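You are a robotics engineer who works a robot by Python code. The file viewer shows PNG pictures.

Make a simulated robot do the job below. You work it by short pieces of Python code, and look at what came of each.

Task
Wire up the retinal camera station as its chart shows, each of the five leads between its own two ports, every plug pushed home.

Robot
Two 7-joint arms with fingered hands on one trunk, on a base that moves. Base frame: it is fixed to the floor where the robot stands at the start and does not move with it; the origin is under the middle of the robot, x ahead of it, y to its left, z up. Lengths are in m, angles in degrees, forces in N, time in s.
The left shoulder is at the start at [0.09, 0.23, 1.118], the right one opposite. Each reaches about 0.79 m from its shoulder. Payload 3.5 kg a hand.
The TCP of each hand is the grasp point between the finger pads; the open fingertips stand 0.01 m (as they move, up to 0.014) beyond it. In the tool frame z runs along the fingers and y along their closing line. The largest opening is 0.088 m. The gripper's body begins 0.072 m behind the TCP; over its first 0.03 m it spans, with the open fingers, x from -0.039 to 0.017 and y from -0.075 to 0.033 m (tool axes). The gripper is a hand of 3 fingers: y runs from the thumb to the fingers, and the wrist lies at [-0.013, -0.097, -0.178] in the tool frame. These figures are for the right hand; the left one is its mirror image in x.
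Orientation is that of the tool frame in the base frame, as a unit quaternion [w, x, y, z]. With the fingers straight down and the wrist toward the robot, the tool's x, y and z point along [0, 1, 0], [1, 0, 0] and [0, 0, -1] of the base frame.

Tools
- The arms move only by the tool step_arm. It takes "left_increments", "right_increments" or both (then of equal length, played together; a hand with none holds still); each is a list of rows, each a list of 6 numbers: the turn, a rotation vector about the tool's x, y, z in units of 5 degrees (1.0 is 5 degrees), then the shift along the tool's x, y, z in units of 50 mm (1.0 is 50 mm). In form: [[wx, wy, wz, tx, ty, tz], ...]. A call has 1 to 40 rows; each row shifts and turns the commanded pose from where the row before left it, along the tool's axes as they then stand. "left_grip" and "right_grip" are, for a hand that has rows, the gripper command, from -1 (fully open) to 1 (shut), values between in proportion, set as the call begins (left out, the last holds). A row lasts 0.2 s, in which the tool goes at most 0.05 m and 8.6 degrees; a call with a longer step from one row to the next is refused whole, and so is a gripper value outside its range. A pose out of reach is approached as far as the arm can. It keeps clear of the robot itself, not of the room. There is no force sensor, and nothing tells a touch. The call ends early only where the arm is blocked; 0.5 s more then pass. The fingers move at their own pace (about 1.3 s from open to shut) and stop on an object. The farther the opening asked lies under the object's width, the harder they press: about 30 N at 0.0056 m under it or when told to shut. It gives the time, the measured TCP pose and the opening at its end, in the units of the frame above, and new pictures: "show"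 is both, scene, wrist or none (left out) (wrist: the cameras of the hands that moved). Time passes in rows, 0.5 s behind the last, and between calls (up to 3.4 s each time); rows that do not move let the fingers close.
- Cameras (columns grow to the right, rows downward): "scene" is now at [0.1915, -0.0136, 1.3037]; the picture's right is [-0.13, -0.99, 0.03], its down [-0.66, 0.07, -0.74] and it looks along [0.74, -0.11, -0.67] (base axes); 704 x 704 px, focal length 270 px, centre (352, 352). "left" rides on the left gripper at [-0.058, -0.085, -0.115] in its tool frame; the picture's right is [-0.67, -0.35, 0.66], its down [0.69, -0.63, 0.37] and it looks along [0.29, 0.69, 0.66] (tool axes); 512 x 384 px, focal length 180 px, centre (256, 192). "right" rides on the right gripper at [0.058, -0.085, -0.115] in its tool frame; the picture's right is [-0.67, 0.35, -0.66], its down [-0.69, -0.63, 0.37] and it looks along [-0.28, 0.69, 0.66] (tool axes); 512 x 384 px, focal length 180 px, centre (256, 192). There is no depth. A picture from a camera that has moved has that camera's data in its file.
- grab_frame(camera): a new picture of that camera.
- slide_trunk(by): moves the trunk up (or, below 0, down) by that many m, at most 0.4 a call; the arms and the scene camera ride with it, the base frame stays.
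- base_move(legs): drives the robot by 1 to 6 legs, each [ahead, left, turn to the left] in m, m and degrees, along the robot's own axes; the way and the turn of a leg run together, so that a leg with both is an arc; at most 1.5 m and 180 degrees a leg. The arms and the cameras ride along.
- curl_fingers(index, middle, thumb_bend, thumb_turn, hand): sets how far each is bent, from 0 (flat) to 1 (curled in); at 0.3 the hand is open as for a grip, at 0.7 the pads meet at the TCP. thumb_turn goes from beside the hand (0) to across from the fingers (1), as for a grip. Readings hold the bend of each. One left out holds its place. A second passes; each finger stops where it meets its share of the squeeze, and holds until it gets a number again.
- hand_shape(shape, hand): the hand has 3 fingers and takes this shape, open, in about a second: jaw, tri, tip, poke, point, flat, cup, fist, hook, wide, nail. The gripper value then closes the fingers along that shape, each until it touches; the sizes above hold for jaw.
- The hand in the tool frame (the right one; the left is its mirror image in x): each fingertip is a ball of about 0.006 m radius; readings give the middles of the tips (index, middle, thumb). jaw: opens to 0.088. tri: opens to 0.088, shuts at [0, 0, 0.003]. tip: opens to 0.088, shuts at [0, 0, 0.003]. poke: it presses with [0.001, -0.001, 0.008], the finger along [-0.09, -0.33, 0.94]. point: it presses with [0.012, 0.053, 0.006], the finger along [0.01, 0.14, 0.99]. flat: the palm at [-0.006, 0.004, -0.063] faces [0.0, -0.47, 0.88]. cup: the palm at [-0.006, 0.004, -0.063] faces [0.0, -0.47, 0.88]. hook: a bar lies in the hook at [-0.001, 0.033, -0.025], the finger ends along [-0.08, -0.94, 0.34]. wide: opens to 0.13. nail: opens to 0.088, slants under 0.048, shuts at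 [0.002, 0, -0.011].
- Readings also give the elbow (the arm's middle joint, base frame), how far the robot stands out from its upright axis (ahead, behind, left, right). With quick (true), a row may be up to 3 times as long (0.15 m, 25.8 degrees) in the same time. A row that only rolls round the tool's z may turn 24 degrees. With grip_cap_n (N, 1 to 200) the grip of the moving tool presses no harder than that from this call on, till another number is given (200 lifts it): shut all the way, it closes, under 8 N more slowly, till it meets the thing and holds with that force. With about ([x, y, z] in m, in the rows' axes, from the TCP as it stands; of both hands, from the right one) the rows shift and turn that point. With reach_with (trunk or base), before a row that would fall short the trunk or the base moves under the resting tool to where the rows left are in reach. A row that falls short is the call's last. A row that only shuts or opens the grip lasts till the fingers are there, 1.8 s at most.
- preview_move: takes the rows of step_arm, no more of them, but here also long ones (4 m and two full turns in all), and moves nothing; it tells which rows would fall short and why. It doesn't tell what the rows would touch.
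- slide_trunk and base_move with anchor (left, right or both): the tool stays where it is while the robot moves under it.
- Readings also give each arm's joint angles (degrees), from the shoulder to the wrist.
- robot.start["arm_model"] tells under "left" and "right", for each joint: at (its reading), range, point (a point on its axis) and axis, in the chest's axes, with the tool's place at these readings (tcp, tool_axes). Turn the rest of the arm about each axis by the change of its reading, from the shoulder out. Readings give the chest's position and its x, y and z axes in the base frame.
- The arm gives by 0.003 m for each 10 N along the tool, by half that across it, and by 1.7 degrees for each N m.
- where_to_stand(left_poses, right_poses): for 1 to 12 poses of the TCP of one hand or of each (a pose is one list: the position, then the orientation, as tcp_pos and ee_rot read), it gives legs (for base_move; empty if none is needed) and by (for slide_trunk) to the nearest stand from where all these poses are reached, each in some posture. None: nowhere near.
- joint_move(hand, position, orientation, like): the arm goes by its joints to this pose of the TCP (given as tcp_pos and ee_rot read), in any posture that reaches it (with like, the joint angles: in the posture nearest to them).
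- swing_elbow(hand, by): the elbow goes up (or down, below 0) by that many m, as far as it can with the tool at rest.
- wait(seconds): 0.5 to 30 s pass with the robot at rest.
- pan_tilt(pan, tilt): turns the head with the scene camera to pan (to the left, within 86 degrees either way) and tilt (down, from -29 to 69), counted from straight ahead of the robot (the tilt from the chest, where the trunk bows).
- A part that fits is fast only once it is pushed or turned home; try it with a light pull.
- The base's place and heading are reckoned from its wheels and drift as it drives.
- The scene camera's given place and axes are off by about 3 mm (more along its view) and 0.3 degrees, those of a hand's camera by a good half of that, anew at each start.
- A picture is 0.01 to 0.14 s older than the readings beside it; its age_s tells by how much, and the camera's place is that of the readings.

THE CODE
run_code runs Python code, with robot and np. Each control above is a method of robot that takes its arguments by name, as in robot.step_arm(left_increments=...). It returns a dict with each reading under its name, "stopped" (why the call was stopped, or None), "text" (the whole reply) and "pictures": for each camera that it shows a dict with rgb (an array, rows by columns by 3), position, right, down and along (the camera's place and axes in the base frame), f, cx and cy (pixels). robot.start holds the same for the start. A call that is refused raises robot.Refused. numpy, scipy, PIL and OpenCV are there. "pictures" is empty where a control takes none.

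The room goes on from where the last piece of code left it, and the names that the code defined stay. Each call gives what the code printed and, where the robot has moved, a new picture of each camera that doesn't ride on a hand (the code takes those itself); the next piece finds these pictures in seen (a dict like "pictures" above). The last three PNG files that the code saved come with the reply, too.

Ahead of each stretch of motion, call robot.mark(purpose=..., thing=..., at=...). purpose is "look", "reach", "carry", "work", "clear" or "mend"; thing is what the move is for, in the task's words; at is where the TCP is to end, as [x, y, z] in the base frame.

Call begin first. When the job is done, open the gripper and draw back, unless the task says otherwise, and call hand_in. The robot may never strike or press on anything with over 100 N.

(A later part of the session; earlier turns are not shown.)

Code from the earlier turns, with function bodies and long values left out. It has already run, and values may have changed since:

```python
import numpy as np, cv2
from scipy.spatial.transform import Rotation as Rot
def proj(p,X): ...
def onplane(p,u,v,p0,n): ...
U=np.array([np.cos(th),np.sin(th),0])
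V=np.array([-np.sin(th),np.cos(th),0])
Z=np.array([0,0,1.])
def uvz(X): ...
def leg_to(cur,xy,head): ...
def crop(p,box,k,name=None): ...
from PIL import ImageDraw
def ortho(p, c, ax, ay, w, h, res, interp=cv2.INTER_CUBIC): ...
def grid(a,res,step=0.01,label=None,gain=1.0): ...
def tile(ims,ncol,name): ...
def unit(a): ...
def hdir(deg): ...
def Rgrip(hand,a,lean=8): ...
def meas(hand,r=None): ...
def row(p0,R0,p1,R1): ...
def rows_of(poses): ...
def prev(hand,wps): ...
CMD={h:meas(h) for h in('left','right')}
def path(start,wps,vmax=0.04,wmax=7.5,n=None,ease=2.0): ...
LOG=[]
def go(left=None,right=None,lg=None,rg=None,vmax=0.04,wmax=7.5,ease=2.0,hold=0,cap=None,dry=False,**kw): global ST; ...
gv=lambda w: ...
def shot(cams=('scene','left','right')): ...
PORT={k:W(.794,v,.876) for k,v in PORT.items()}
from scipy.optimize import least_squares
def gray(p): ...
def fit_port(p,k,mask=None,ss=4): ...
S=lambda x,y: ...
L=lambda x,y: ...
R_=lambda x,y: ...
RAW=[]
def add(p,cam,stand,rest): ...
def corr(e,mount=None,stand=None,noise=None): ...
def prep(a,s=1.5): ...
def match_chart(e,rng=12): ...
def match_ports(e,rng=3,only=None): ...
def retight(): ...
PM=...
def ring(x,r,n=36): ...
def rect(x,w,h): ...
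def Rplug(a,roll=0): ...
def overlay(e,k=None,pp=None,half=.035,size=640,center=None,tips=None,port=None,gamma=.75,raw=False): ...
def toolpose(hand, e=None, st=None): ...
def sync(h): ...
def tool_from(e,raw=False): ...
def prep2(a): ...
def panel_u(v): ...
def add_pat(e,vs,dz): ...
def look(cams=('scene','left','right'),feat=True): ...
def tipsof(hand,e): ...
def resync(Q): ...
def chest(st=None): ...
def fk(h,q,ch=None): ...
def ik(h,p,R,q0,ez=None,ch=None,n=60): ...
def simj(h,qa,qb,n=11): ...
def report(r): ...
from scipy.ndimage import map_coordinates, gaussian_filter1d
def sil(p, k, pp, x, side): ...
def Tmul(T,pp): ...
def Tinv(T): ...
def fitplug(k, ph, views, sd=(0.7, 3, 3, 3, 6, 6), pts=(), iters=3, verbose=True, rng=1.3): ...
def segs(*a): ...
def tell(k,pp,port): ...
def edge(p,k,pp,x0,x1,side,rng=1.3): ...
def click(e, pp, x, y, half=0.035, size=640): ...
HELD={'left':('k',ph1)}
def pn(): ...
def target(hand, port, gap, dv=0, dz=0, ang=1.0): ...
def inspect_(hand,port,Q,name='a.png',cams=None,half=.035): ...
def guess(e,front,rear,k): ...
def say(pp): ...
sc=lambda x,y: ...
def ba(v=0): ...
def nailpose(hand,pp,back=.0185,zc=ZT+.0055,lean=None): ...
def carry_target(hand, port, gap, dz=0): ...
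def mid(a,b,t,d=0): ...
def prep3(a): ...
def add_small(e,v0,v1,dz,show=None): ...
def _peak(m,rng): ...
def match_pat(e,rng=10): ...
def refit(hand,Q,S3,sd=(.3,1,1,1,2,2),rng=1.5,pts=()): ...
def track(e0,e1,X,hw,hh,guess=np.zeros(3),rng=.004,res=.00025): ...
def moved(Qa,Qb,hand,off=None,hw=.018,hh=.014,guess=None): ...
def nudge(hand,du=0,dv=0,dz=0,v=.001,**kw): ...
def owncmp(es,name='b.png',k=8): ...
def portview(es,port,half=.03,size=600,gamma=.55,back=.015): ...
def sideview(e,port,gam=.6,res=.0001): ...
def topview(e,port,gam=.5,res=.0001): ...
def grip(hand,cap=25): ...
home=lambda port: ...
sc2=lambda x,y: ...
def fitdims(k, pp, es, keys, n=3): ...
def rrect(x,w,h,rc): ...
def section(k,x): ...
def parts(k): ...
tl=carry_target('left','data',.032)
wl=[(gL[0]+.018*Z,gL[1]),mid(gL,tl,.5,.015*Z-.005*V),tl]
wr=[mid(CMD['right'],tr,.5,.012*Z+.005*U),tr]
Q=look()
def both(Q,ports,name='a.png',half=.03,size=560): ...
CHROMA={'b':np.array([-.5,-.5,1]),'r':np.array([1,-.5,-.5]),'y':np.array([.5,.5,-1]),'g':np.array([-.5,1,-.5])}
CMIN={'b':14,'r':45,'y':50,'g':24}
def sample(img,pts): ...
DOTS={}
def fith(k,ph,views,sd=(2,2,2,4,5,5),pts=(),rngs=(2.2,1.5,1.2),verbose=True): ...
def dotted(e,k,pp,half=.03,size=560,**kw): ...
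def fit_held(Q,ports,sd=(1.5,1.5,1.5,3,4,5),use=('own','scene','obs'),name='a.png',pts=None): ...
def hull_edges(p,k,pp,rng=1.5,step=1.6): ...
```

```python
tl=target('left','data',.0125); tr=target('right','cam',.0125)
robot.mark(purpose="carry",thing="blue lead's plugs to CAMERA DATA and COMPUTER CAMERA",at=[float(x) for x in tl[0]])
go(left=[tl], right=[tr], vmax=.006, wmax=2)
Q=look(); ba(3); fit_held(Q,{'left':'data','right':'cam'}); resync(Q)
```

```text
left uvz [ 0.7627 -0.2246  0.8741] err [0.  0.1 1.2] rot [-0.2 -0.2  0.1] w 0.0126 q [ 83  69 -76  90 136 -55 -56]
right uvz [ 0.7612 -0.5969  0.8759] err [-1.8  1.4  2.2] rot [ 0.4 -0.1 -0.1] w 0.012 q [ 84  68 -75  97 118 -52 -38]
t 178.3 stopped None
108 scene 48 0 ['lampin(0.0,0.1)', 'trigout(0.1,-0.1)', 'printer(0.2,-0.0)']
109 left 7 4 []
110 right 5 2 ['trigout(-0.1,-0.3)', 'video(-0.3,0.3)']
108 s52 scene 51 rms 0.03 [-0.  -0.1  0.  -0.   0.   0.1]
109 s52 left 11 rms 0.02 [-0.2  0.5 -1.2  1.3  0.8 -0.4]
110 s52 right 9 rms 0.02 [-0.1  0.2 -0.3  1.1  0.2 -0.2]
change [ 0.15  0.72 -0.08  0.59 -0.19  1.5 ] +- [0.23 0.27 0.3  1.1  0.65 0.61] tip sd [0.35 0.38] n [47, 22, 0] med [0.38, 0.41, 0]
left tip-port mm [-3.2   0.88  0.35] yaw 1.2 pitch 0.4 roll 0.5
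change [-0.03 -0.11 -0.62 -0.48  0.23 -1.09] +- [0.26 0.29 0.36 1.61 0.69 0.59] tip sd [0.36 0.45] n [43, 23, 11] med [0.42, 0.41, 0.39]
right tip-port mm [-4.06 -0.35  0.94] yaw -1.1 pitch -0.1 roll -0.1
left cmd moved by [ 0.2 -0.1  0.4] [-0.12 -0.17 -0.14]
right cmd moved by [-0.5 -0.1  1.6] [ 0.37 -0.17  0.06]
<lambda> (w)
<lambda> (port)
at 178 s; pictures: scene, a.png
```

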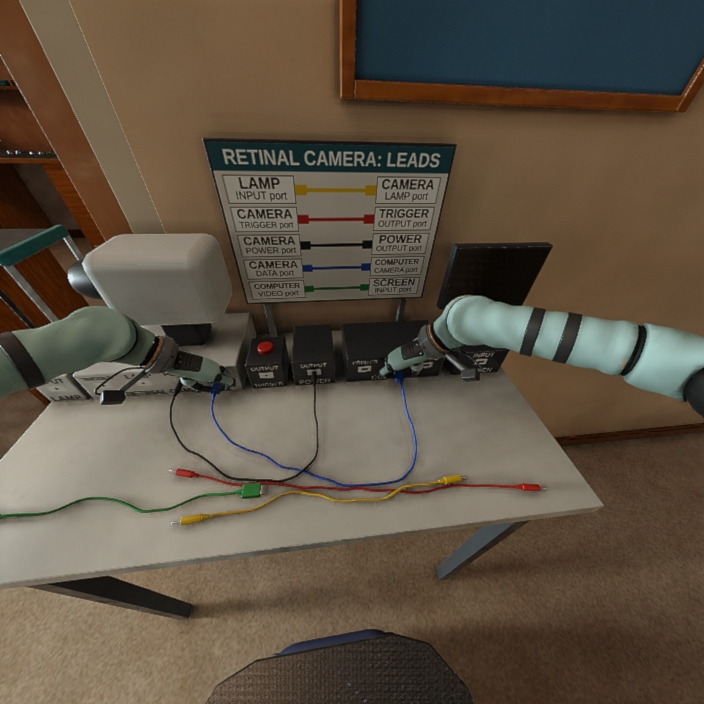

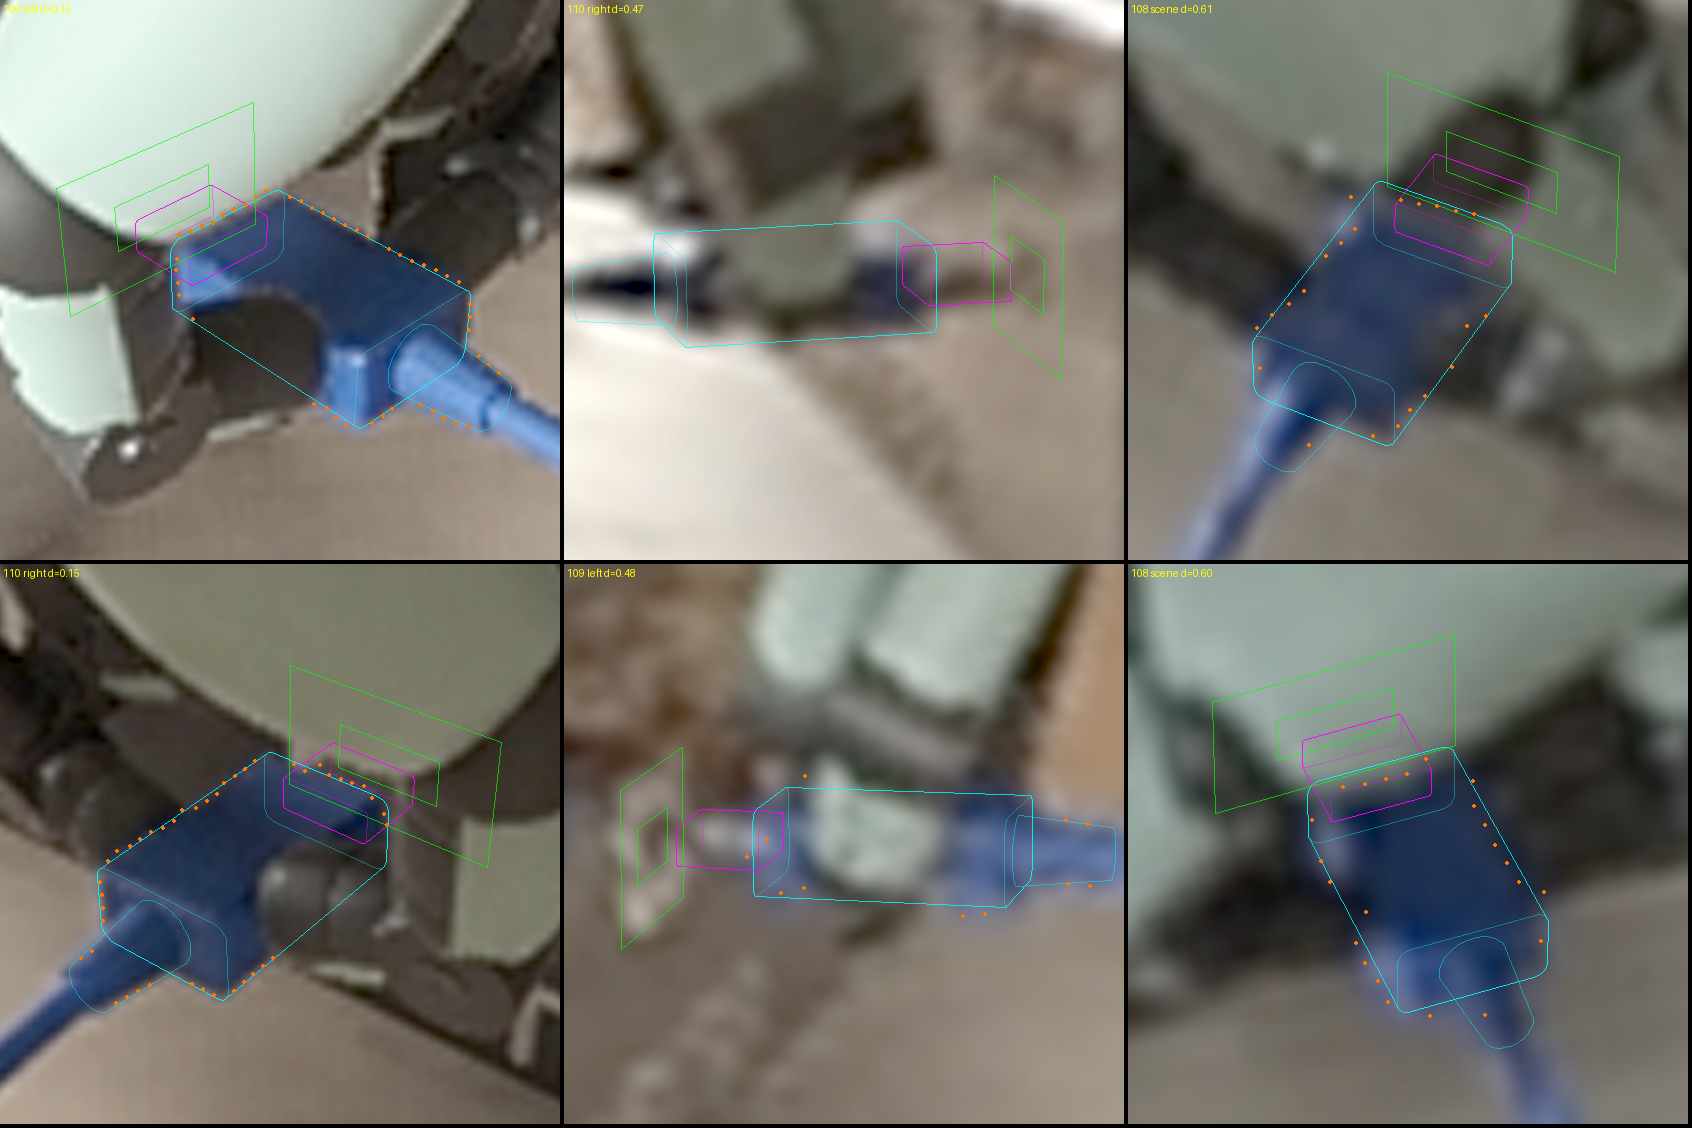

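```python
L=[target('left','data',.0108,ang=0),target('left','data',.005,ang=0)]
R=[target('right','cam',.0108,ang=0),target('right','cam',.005,ang=0)]
robot.mark(purpose="work",thing="blue plugs into CAMERA DATA and COMPUTER CAMERA",at=[float(x) for x in L[-1][0]])
go(left=L,right=R,vmax=.0016,wmax=1)
Qp=Q
Q=look(); ba(3); fit_held(Q,{'left':'data','right':'cam'})
```

```text
left uvz [ 0.7677 -0.2248  0.8733] err [-2.3  0.9  0.4] rot [-0.1 -0.2  0.2] w 0.0126 q [ 83  68 -76  88 136 -56 -57]
right uvz [ 0.7694 -0.5961  0.8735] err [-1.2  1.9 -0.8] rot [-0.  -0.3 -0.1] w 0.0115 q [ 84  67 -75  94 118 -52 -39]
t 180.3 stopped None
111 scene 48 0 ['lampin(0.1,0.1)', 'trigout(-0.1,0.0)', 'printer(-0.1,0.1)']
112 left 7 4 []
113 right 5 2 ['trigout(2.6,1.2)', 'video(0.5,0.1)']
111 s53 scene 51 rms 0.03 [-0.   0.1 -0.1 -0.1 -0.1  0. ]
112 s53 left 11 rms 0.03 [-0.1  0.6 -0.6 -0.1 -0.1  0.2]
113 s53 right 9 rms 0.03 [ 0.7 -0.1 -0.7 -2.5 -0.3  0.3]
change [-0.02 -0.35  0.31 -0.93 -0.48 -1.96] +- [0.27 0.31 0.33 1.17 0.65 0.59] tip sd [0.37 0.4 ] n [48, 22, 0] med [0.39, 0.62, 0]
left tip-port mm [1.64 0.54 0.8 ] yaw -0.7 pitch 1.0 roll -0.4
change [ 0.31 -1.3   1.09 -2.45 -3.63 -5.3 ] +- [0.51 0.48 0.52 1.81 1.16 1.17] tip sd [0.64 0.67] n [35, 20, 11] med [0.36, 0.54, 0.53]
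right tip-port mm [ 3.27 -0.41  0.85] yaw -6.3 pitch 3.9 roll -2.5
at 180 s; pictures: scene, a.png
```

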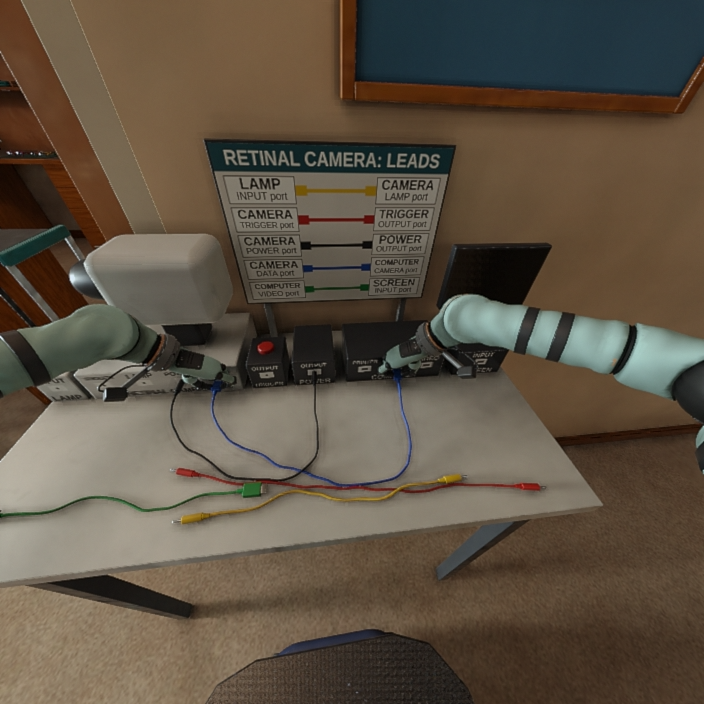

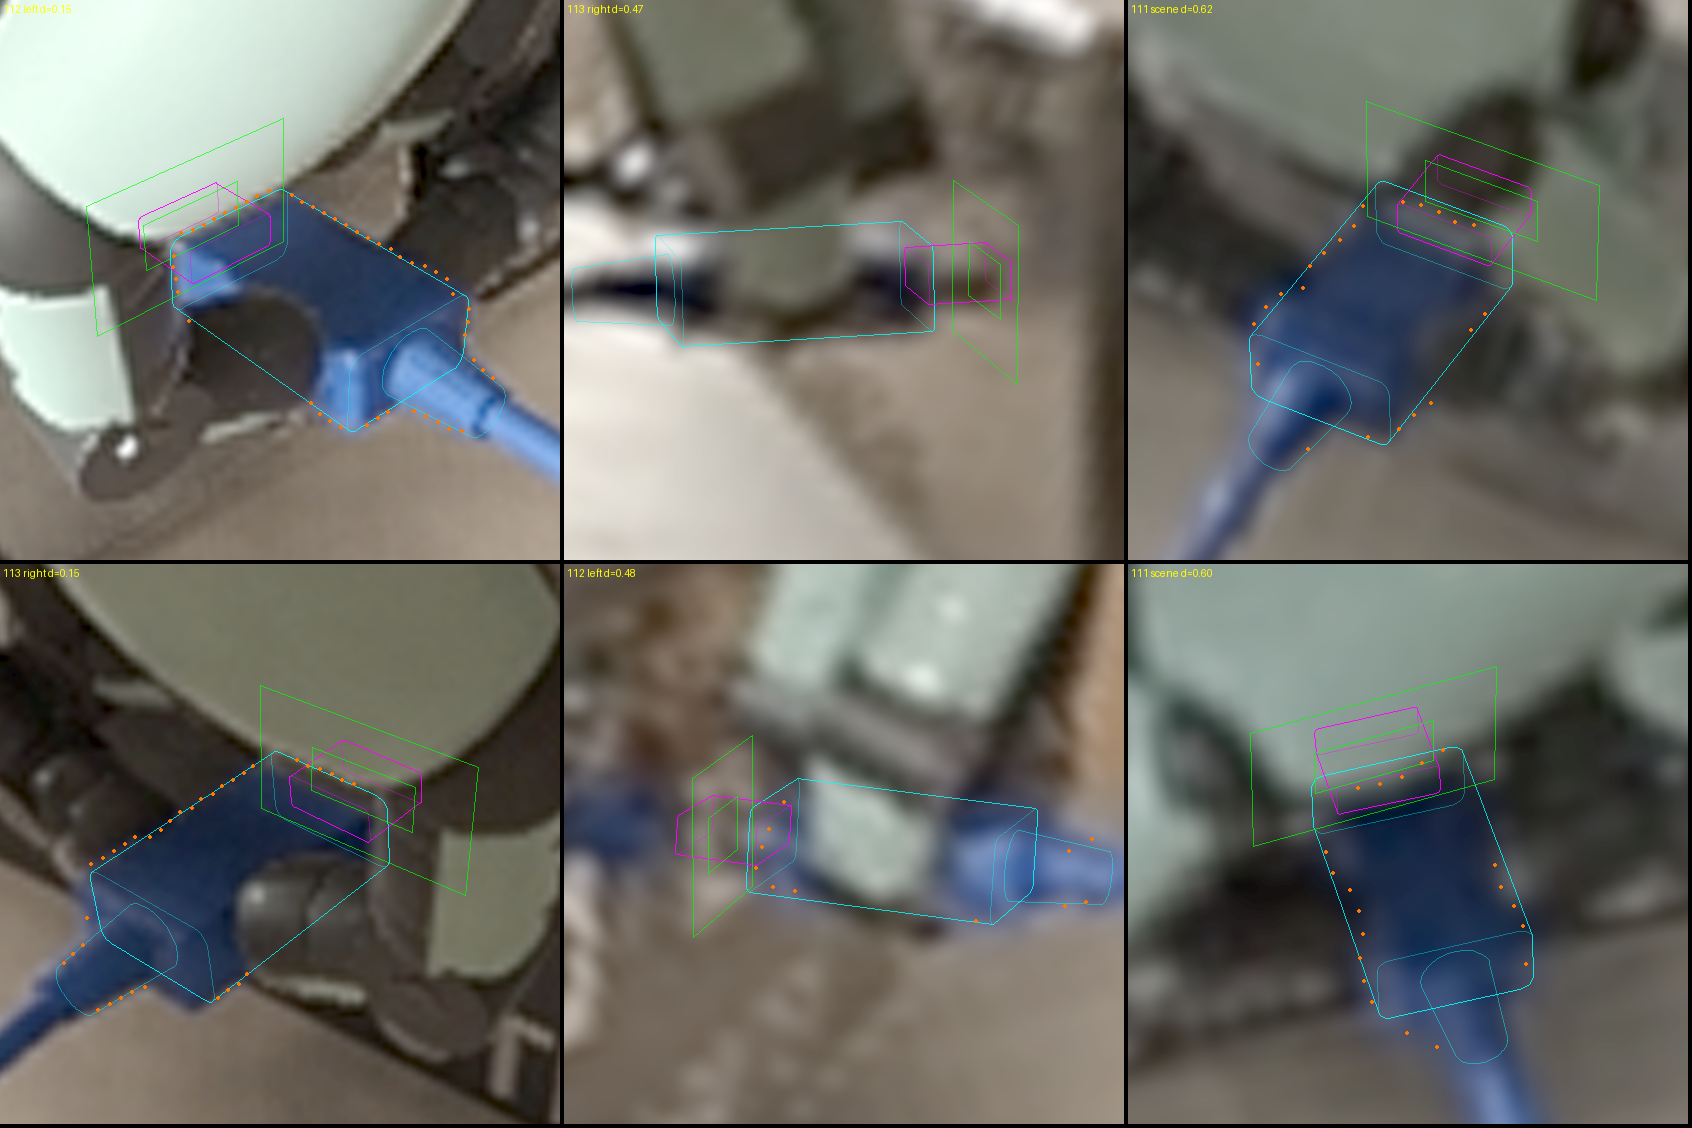

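```python
from PIL import Image
def cr(e,pp,half=.03,size=520,gamma=.6):
    return overlay(e,center=pp,half=half,size=size,gamma=gamma,raw=True) 
import inspect
print(type(Q), Q.keys() if isinstance(Q,dict) else len(Q))
print(HELD)
print(PM['b'])
owncmp([Qp['right'],Q['right']],name='b.png')
owncmp([Qp['left'],Q['left']],name='c.png')
print(PORT['data'],PORT['cam'])
```

```text
<class 'dict'> dict_keys(['scene', 'left', 'right'])
{'right': ('b', (array([-0.0151, -0.0013, -0.0045]), array([[-0.9732, -0.0433, -0.2259],
       [-0.0418,  0.9991, -0.0114],
       [ 0.2262, -0.0017, -0.9741]]))), 'left': ('b', (array([ 0.0159, -0.001 , -0.0054]), array([[ 0.9717,  0.011 ,  0.2358],
       [ 0.0088, -0.9999,  0.0103],
       [ 0.2359, -0.0079, -0.9717]])))}
{'kind': 'box', 'L': 0.027, 'w': np.float64(0.016894540482715534), 'h': np.float64(0.00940746005354425), 'pl': 0.009, 'pw': 0.0116, 'ph': 0.0043, 'sr': 0.0038, 'sr2': 0.0028, 'cr': 0.002}
[ 0.812  -0.1163  0.8818] [ 0.8614 -0.4876  0.8819]
at 180 s; pictures: none, as the robot has not moved
```

```python
import os,time
print(os.getcwd(), [(f,round(time.time()-os.path.getmtime(f))) for f in os.listdir('.') if f.endswith('png')])
def cz(e,box,k=8,gam=.6):
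    a=e['raw']['rgb'][box[1]:box[3],box[0]:box[2]].astype(float)/255
    a=(a**gam*255).astype(np.uint8)
    import cv2
    return cv2.resize(a,None,fx=k,fy=k,interpolation=cv2.INTER_CUBIC)
print(Q['right'].keys())
print(Q['right']['raw'].keys())
r=owncmp([Qp['right'],Q['right']]); print(type(r))
```

```text
/workdir/runs/start0 [('r.png', 1614), ('a.png', 18), ('c.png', 579), ('l.png', 360), ('b.png', 250)]
dict_keys(['raw', 'cam', 'stand', 'rest', 'obs', 'id', 'st', 'res', 'noise'])
dict_keys(['position', 'right', 'down', 'along', 'f', 'cx', 'cy', 'age_s', 'rgb'])
<class 'list'>
at 180 s; pictures: none, as the robot has not moved
```

```python
ims=owncmp([Qp['right'],Q['right']])+owncmp([Qp['left'],Q['left']])
tile(ims,2,'b.png')
ims=[sideview(Qp['left'],'cam'),sideview(Q['left'],'cam'),sideview(Qp['right'],'data'),sideview(Q['right'],'data')]
tile(ims,2,'c.png')
```

```text
at 180 s; pictures: b.png, c.png
```

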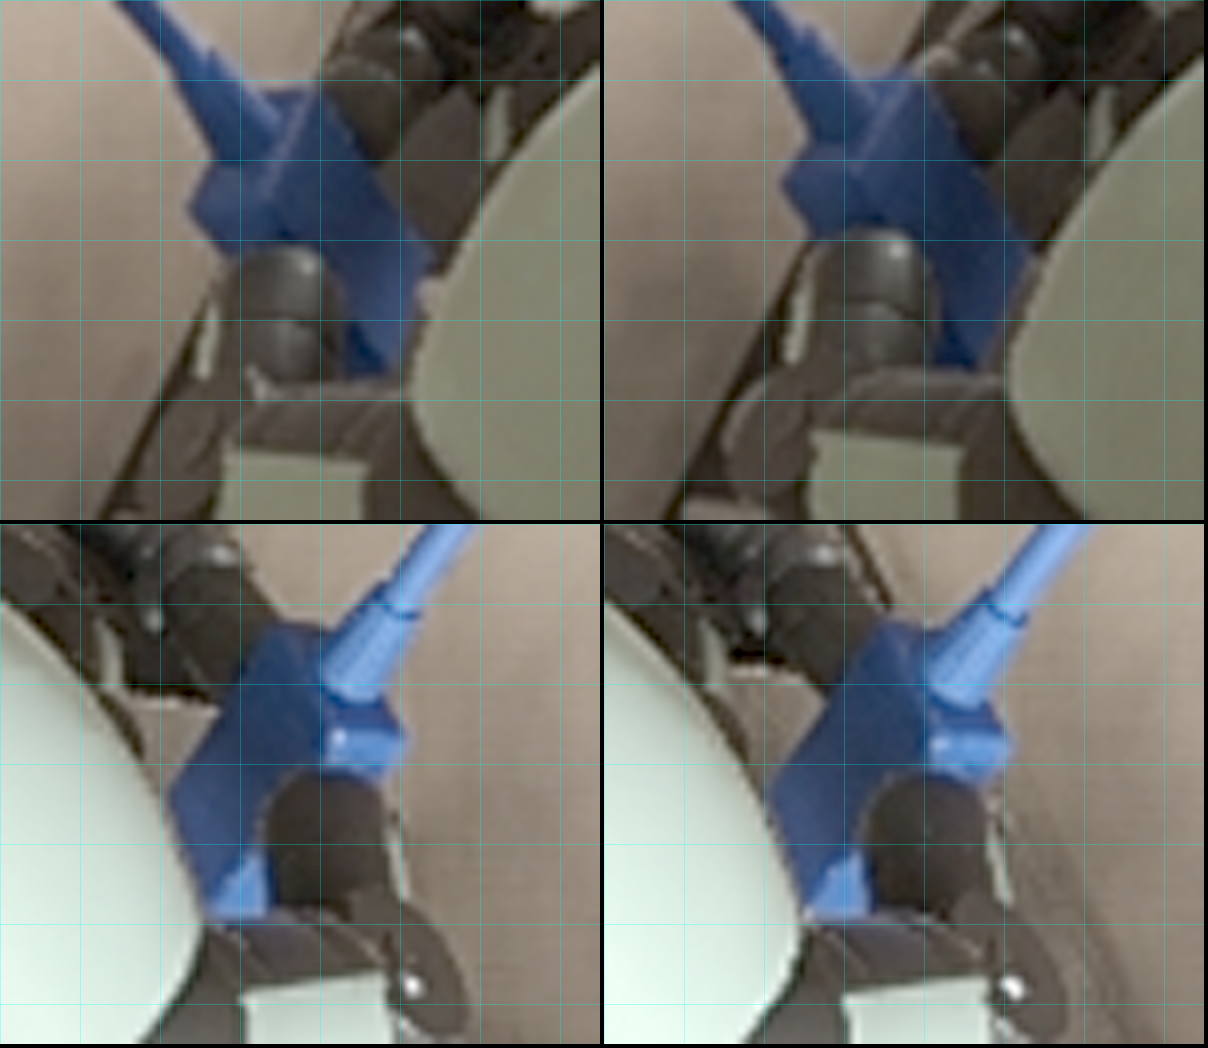

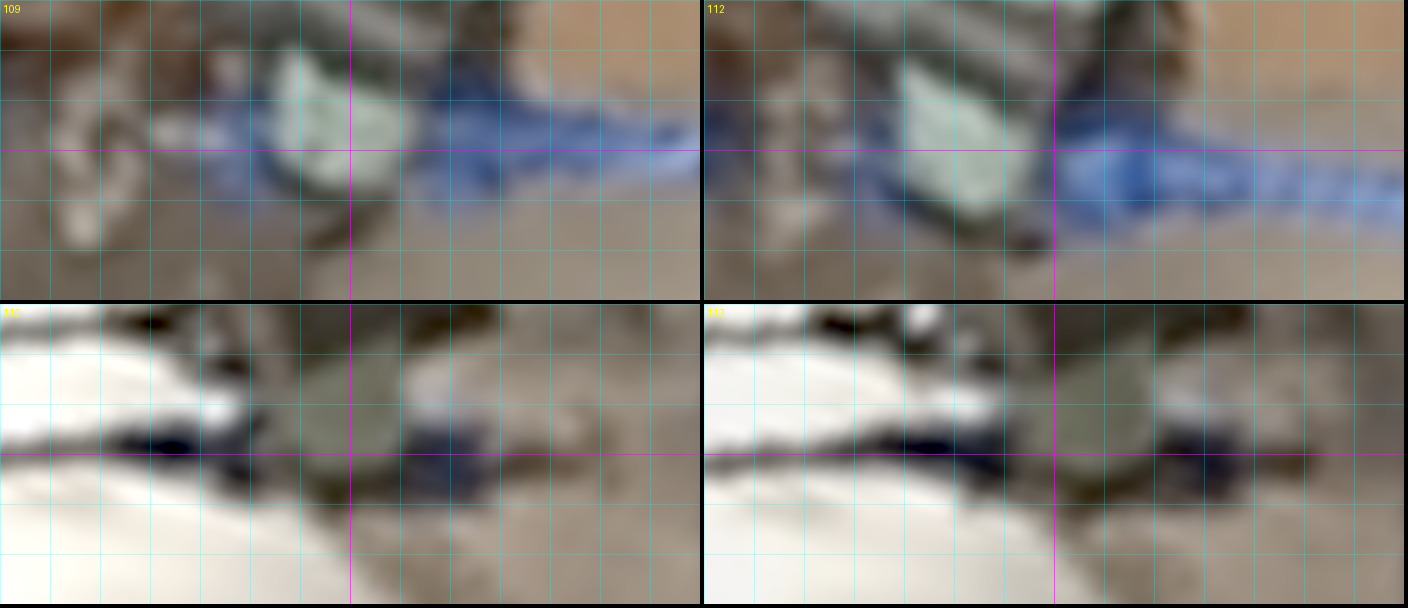

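```python
print(PM['k'])
for h in ('left','right'):
    print(h,'hand'); 
    try: print(moved(Qp,Q,h,off=[0,-.01,-.10],hw=.035,hh=.03))
    except Exception as ex: print(ex)
    a=tool_from(Qp[h]); b=tool_from(Q[h]); print('own cam tool', np.round((uvz(b[0])-uvz(a[0]))*1000,2), 'cmd-now',np.round((uvz(CMD[h][0])-uvz(b[0]))*1000,2))
for r in LOG[-2:]:
    print({k:v for k,v in r.items() if k not in ('pictures','text')} if isinstance(r,dict) else r)
ims=[topview(Qp['scene'],'data'),topview(Q['scene'],'data'),topview(Qp['scene'],'cam'),topview(Q['scene'],'cam')]
tile(ims,4,'c.png')
```

```text
{'kind': 'cyl', 'L': 0.027, 'r': 0.0051, 'pl': 0.009, 'pr': 0.0025, 'sr': 0.0037, 'sr2': 0.0025, 'cr': 0.0015}
left hand
right ncc 0.907 [4.65 1.03]
scene ncc 0.963 [ 2.12 -2.15]
hand moved [ 4.9   0.66 -0.95] by own camera [ 4.89  0.33 -0.05]
[ 0.0048  0.0013 -0.0009]
own cam tool [ 4.89  0.33 -0.05] cmd-now [ 2.34 -1.19 -0.33]
right hand
left ncc 0.969 [-6.86  1.9 ]
scene ncc 0.935 [-4.56 -2.03]
hand moved [ 6.69  1.96 -1.88] by own camera [ 7.15  1.98 -1.9 ]
[ 0.0064  0.0028 -0.0019]
own cam tool [ 7.15  1.98 -1.9 ] cmd-now [ 0.96 -1.67  0.93]
{'stopped': None, 'clock': 178.3, 'left_tcp_pos': [0.7859, -0.1204, 0.8741], 'left_ee_rot': [0.001, 0.99, 0.068, 0.127], 'left_grip_width': 0.0126, 'left_shape': 'nail', 'left_bend': [0.73, 1.0, 0.5, 1.0], 'left_fingertips': [[-0.002, 0.0116, -0.0108], [0.0075, -0.0018, -0.0498], [-0.0016, -0.0126, -0.0125]], 'left_joint angles': [83.2, 68.7, -76.4, 89.7, 135.8, -54.8, -56.3], 'left_elbow': [0.4836, 0.0914, 1.1107], 'right_tcp_pos': [0.8343, -0.4895, 0.8759], 'right_ee_rot': [0.145, -0.033, 0.989, -0.023], 'right_grip_width': 0.012, 'right_shape': 'nail', 'right_bend': [0.74, 1.0, 0.5, 1.0], 'right_fingertips': [[0.0036, 0.0099, -0.0108], [-0.006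, -0.0011, -0.0496], [0.0023, -0.0138, -0.011]], 'right_joint angles': [83.6, 68.1, -75.2, 96.7, 117.9, -51.7, -37.5], 'right_elbow': [0.6144, -0.7943, 1.1072], "left joints allow a turn about the tool's z of": [200.0, -30.0], "right joints allow a turn about the tool's z of": [20.0, -210.0], 'trunk travel left (down, up)': [-0.175, 0.28], 'robot x, y, heading': [0.2394, -0.397, 8.1], 'stands out': [0.604, 0.262, 0.52, 0.517], 'chest position': [0.2767, -0.3916, 1.0966], 'chest axes': [[0.9683, 0.141, -0.2063], [-0.1442, 0.9896, -0.0001], [0.2041, 0.0299, 0.9785]], 'head pan, tilt': [-7.6, 30.0]}
{'stopped': None, 'clock': 180.3, 'left_tcp_pos': [0.7909, -0.1199, 0.8733], 'left_ee_rot': [0.001, 0.989, 0.068, 0.128], 'left_grip_width': 0.0126, 'left_shape': 'nail', 'left_bend': [0.73, 1.0, 0.5, 1.0], 'left_fingertips': [[-0.002, 0.0116, -0.0108], [0.0075, -0.0018, -0.0498], [-0.0016, -0.0126, -0.0125]], 'left_joint angles': [83.1, 67.6, -76.1, 87.8, 136.3, -55.6, -56.9], 'left_elbow': [0.4849, 0.0876, 1.1051], 'right_tcp_pos': [0.8423, -0.4876, 0.8735], 'right_ee_rot': [0.148, -0.034, 0.988, -0.023], 'right_grip_width': 0.0115, 'right_shape': 'nail', 'right_bend': [0.74, 1.0, 0.5, 1.0], 'right_fingertips': [[0.0031, 0.0109, -0.0105], [-0.006, -0.0011, -0.0496], [0.0026, -0.0145, -0.0109]], 'right_joint angles': [83.5, 66.6, -74.9, 94.2, 118.5, -52.3, -38.8], 'right_elbow': [0.6154, -0.7866, 1.103], "left joints allow a turn about the tool's z of": [200.0, -30.0], "right joints allow a turn about the tool's z of": [20.0, -210.0], 'trunk travel left (down, up)': [-0.175, 0.28], 'robot x, y, heading': [0.2393, -0.397, 8.1], 'stands out': [0.608, 0.262, 0.516, 0.511], 'chest position': [0.276, -0.3919, 1.097], 'chest axes': [[0.9686, 0.1411, -0.2046], [-0.1442, 0.9895, -0.0006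], [0.2023, 0.03, 0.9789]], 'head pan, tilt': [-7.6, 30.0]}
at 180 s; pictures: none, as the robot has not moved
```

```python
ims=[topview(Qp['scene'],'data'),topview(Q['scene'],'data'),topview(Qp['scene'],'cam'),topview(Q['scene'],'cam')]
print([np.asarray(i).shape for i in ims])
tile(ims,4,'d.png')
# which pictures see the blue ports best
def proj_(e,X):
    p=corr(e); d=X-np.array(p['position']); z=d@np.array(p['along'])
    return np.array([p['cx']+p['f']*(d@np.array(p['right']))/z,p['cy']+p['f']*(d@np.array(p['down']))/z]),z,np.linalg.norm(d),d/np.linalg.norm(d)
for port in ('data','cam'):
    L=[]
    for e in RAW:
        px,z,d,dirn=proj_(e,PORT[port]); H,Wd=e['raw']['rgb'].shape[:2]
        if z>0 and 5<px[0]<Wd-5 and 5<px[1]<H-5: L.append((round(d/e['raw']['f']*1000*(z/d)**1.5/max(dirn@U,.05)**.5,2),e['id'],e['cam'],round(float(dirn@U),2)))
    print(port,sorted(L)[:14])
```

```text
[(300, 700, 3), (300, 700, 3), (300, 700, 3), (300, 700, 3)]
data [(np.float64(1.06), 106, 'left', 0.75), (np.float64(1.06), 109, 'left', 0.67), (np.float64(1.07), 112, 'left', 0.66), (np.float64(1.17), 104, 'left', 0.89), (np.float64(1.27), 9, 'left', 0.75), (np.float64(1.27), 11, 'left', 0.74), (np.float64(1.34), 13, 'left', 0.73), (np.float64(1.34), 80, 'left', 0.63), (np.float64(1.34), 81, 'left', 0.63), (np.float64(1.49), 98, 'left', 0.78), (np.float64(1.49), 102, 'left', 0.78), (np.float64(1.5), 78, 'left', 0.6), (np.float64(1.54), 83, 'left', 0.61), (np.float64(1.56), 86, 'left', 0.56)]
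cam [(np.float64(1.01), 22, 'right', 0.89), (np.float64(1.02), 24, 'right', 0.89), (np.float64(1.02), 113, 'right', 0.7), (np.float64(1.03), 42, 'right', 0.95), (np.float64(1.03), 45, 'right', 0.95), (np.float64(1.03), 46, 'right', 0.95), (np.float64(1.05), 110, 'right', 0.71), (np.float64(1.06), 107, 'right', 0.75), (np.float64(1.17), 18, 'right', 0.82), (np.float64(1.17), 49, 'right', 0.91), (np.float64(1.2), 39, 'right', 0.87), (np.float64(1.51), 20, 'right', 0.72), (np.float64(1.73), 8, 'right', 0.64), (np.float64(1.73), 17, 'right', 0.64)]
at 180 s; pictures: none, as the robot has not moved
```

```python
tile(ims,2,'b.png')
import cv2
def portview(e,port,half=.016,res=.00008,gam=.7):
    a=ortho(corr(e),PORT[port],-V,-Z,2*half,2*half*.75,res)
    a=((np.asarray(a).astype(float)/255)**gam*255).astype(np.uint8).copy()
    H,Wd=a.shape[:2]
    for i in range(-3,4):
        x=int(round(Wd/2+i*.005/res)); y=int(round(H/2+i*.005/res))
        c=(255,0,255) if i==0 else (0,255,255)
        if 0<=x<Wd: a[::6,x]=c
        if 0<=y<H: a[y,::6]=c
    cv2.putText(a,str(e['id'])+' '+port,(4,14),0,.5,(255,255,0),1)
    return a
tile([portview(RAW[i],'cam') for i in (22,24,42,45,46,18,49,39)]+[portview(RAW[i],'data') for i in (104,9,11,13,80,81,98,102)],4,'c.png')
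```

```text
Traceback (most recent call last):
  File "code75", line 14, in <module>
    tile([portview(RAW[i],'cam') for i in (22,24,42,45,46,18,49,39)]+[portview(RAW[i],'data') for i in (104,9,11,13,80,81,98,102)],4,'c.png')
    ~~~~^^^^^^^^^^^^^^^^^^^^^^^^^^^^^^^^^^^^^^^^^^^^^^^^^^^^^^^^^^^^^^^^^^^^^^^^^^^^^^^^^^^^^^^^^^^^^^^^^^^^^^^^^^^^^^^^^^^^^^^^^^^^^^^^^^^^^
  File "code6", line 19, in tile
    w=max(i.width for i in ims)+4;h=max(i.height for i in ims)+4;nr=(len(ims)+ncol-1)//ncol
      ~~~^^^^^^^^^^^^^^^^^^^^^^
  File "code6", line 19, in <genexpr>
    w=max(i.width for i in ims)+4;h=max(i.height for i in ims)+4;nr=(len(ims)+ncol-1)//ncol
          ^^^^^^^
AttributeError: 'numpy.ndarray' object has no attribute 'width'
at 180 s; pictures: b.png
```

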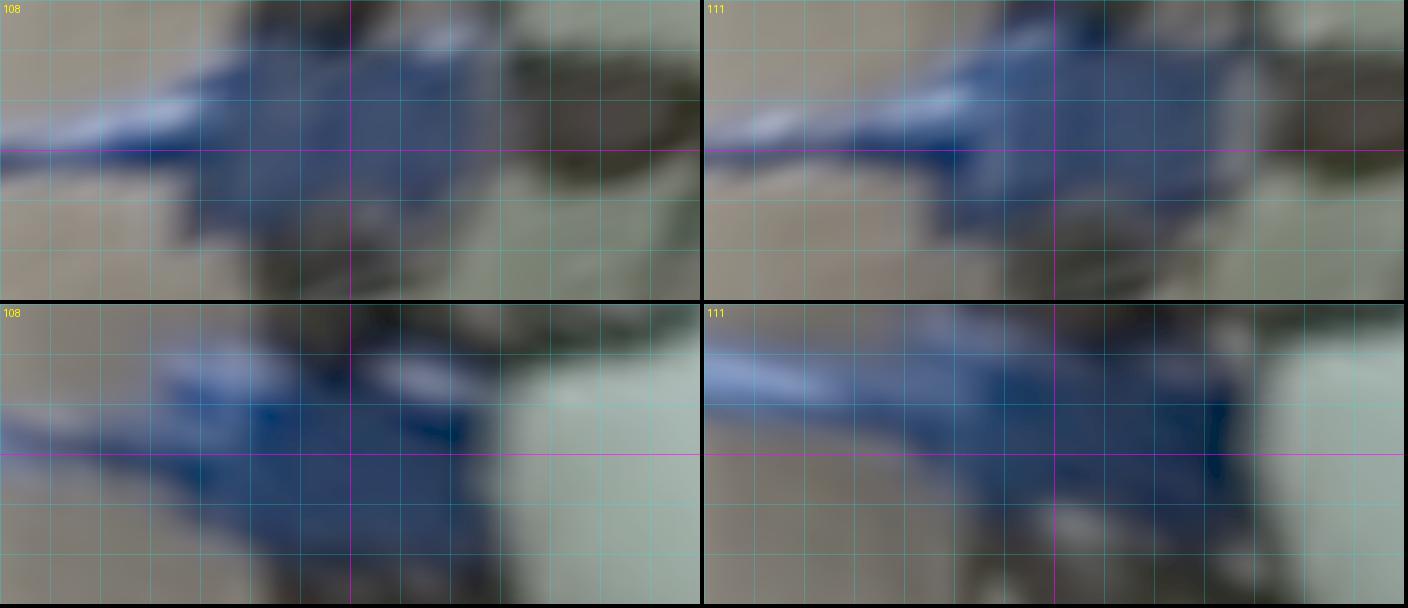

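```python
tile([Image.fromarray(portview(RAW[i],'cam')) for i in (22,24,42,45,46,18,49,39)]+[Image.fromarray(portview(RAW[i],'data')) for i in (104,9,11,13,80,81,98,102)],4,'c.png')
```

```text
at 180 s; pictures: c.png
```

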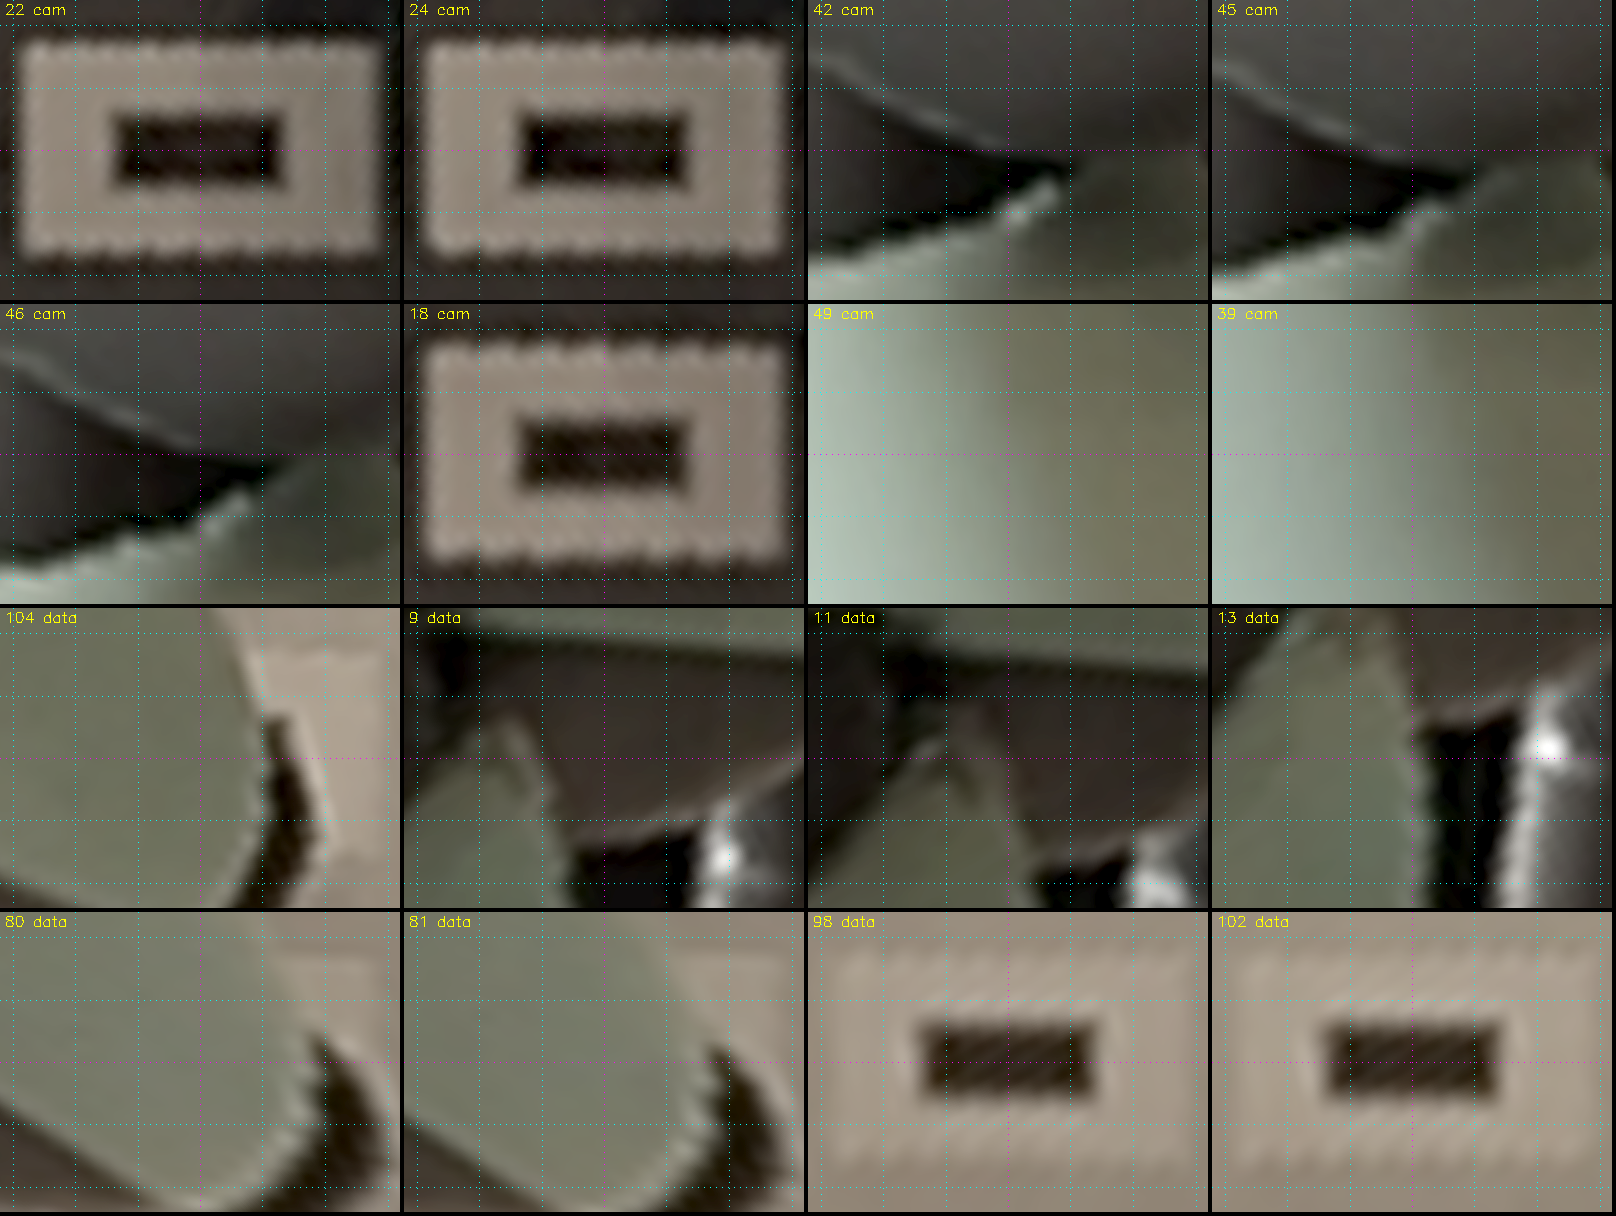

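```python
L=[(CMD['left'][0]-.005*U,CMD['left'][1])]; R=[(CMD['right'][0]-.005*U,CMD['right'][1])]
robot.mark(purpose="mend",thing="blue plugs that stand on the rims of their ports",at=[float(x) for x in L[-1][0]])
go(left=L,right=R,vmax=.003,wmax=1)
Qa=Qp; Qb=Q
Q=look(); ba(3); fit_held(Q,{'left':'data','right':'cam'})
for h in ('left','right'):
    b=tool_from(Q[h]); print(h,'cmd-now',np.round((uvz(CMD[h][0])-uvz(b[0]))*1000,2))
ims=owncmp([Qa['right'],Qb['right'],Q['right']])+owncmp([Qa['left'],Qb['left'],Q['left']])
tile(ims,3,'b.png')
ims=[sideview(Q['left'],'cam'),sideview(Q['right'],'data'),topview(Q['scene'],'cam'),topview(Q['scene'],'data')]
tile(ims,2,'c.png')
```

```text
left uvz [ 0.7646 -0.2261  0.8738] err [-0.4 -0.4  0.9] rot [-0.1 -0.2  0.2] w 0.0128 q [ 83  68 -76  89 136 -55 -56]
right uvz [ 0.7667 -0.5975  0.8732] err [ 1.1  0.5 -1.1] rot [ 0.1 -0.2 -0.2] w 0.0121 q [ 83  68 -75  96 118 -52 -38]
t 181.6 stopped None
114 scene 48 0 ['trigout(0.0,-0.1)', 'printer(0.1,-0.1)']
115 left 8 4 ['printer(1.5,0.9)']
116 right 5 2 ['trigout(-0.8,-0.5)', 'video(-0.0,-0.6)']
114 s54 scene 50 rms 0.03 [ 0.1 -0.  -0.  -0.   0.   0.1]
115 s54 left 13 rms 0.03 [-0.6  0.5 -0.3  0.6 -0.5 -0.4]
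116 s54 right 9 rms 0.02 [-0.1 -0.   0.6  0.2 -0.   0.2]
change [ 0.24 -0.08 -0.15 -0.5   0.5  -0.02] +- [0.24 0.27 0.3  1.08 0.62 0.57] tip sd [0.34 0.37] n [48, 19, 0] med [0.48, 0.38, 0]
left tip-port mm [-1.24 -0.94 -0.01] yaw -0.7 pitch 0.5 roll -0.9
change [-0.45 -0.73  1.1  -3.44 -1.16 -1.34] +- [0.24 0.36 0.41 2.05 0.94 0.78] tip sd [0.46 0.55] n [33, 22, 13] med [0.45, 0.22, 0.37]
right tip-port mm [-0.03 -3.25  2.16] yaw -7.6 pitch 5.1 roll -5.7
left cmd-now [0.47 0.21 0.19]
right cmd-now [-1.38  0.35  0.86]
at 182 s; pictures: scene, a.png, b.png, c.png
```

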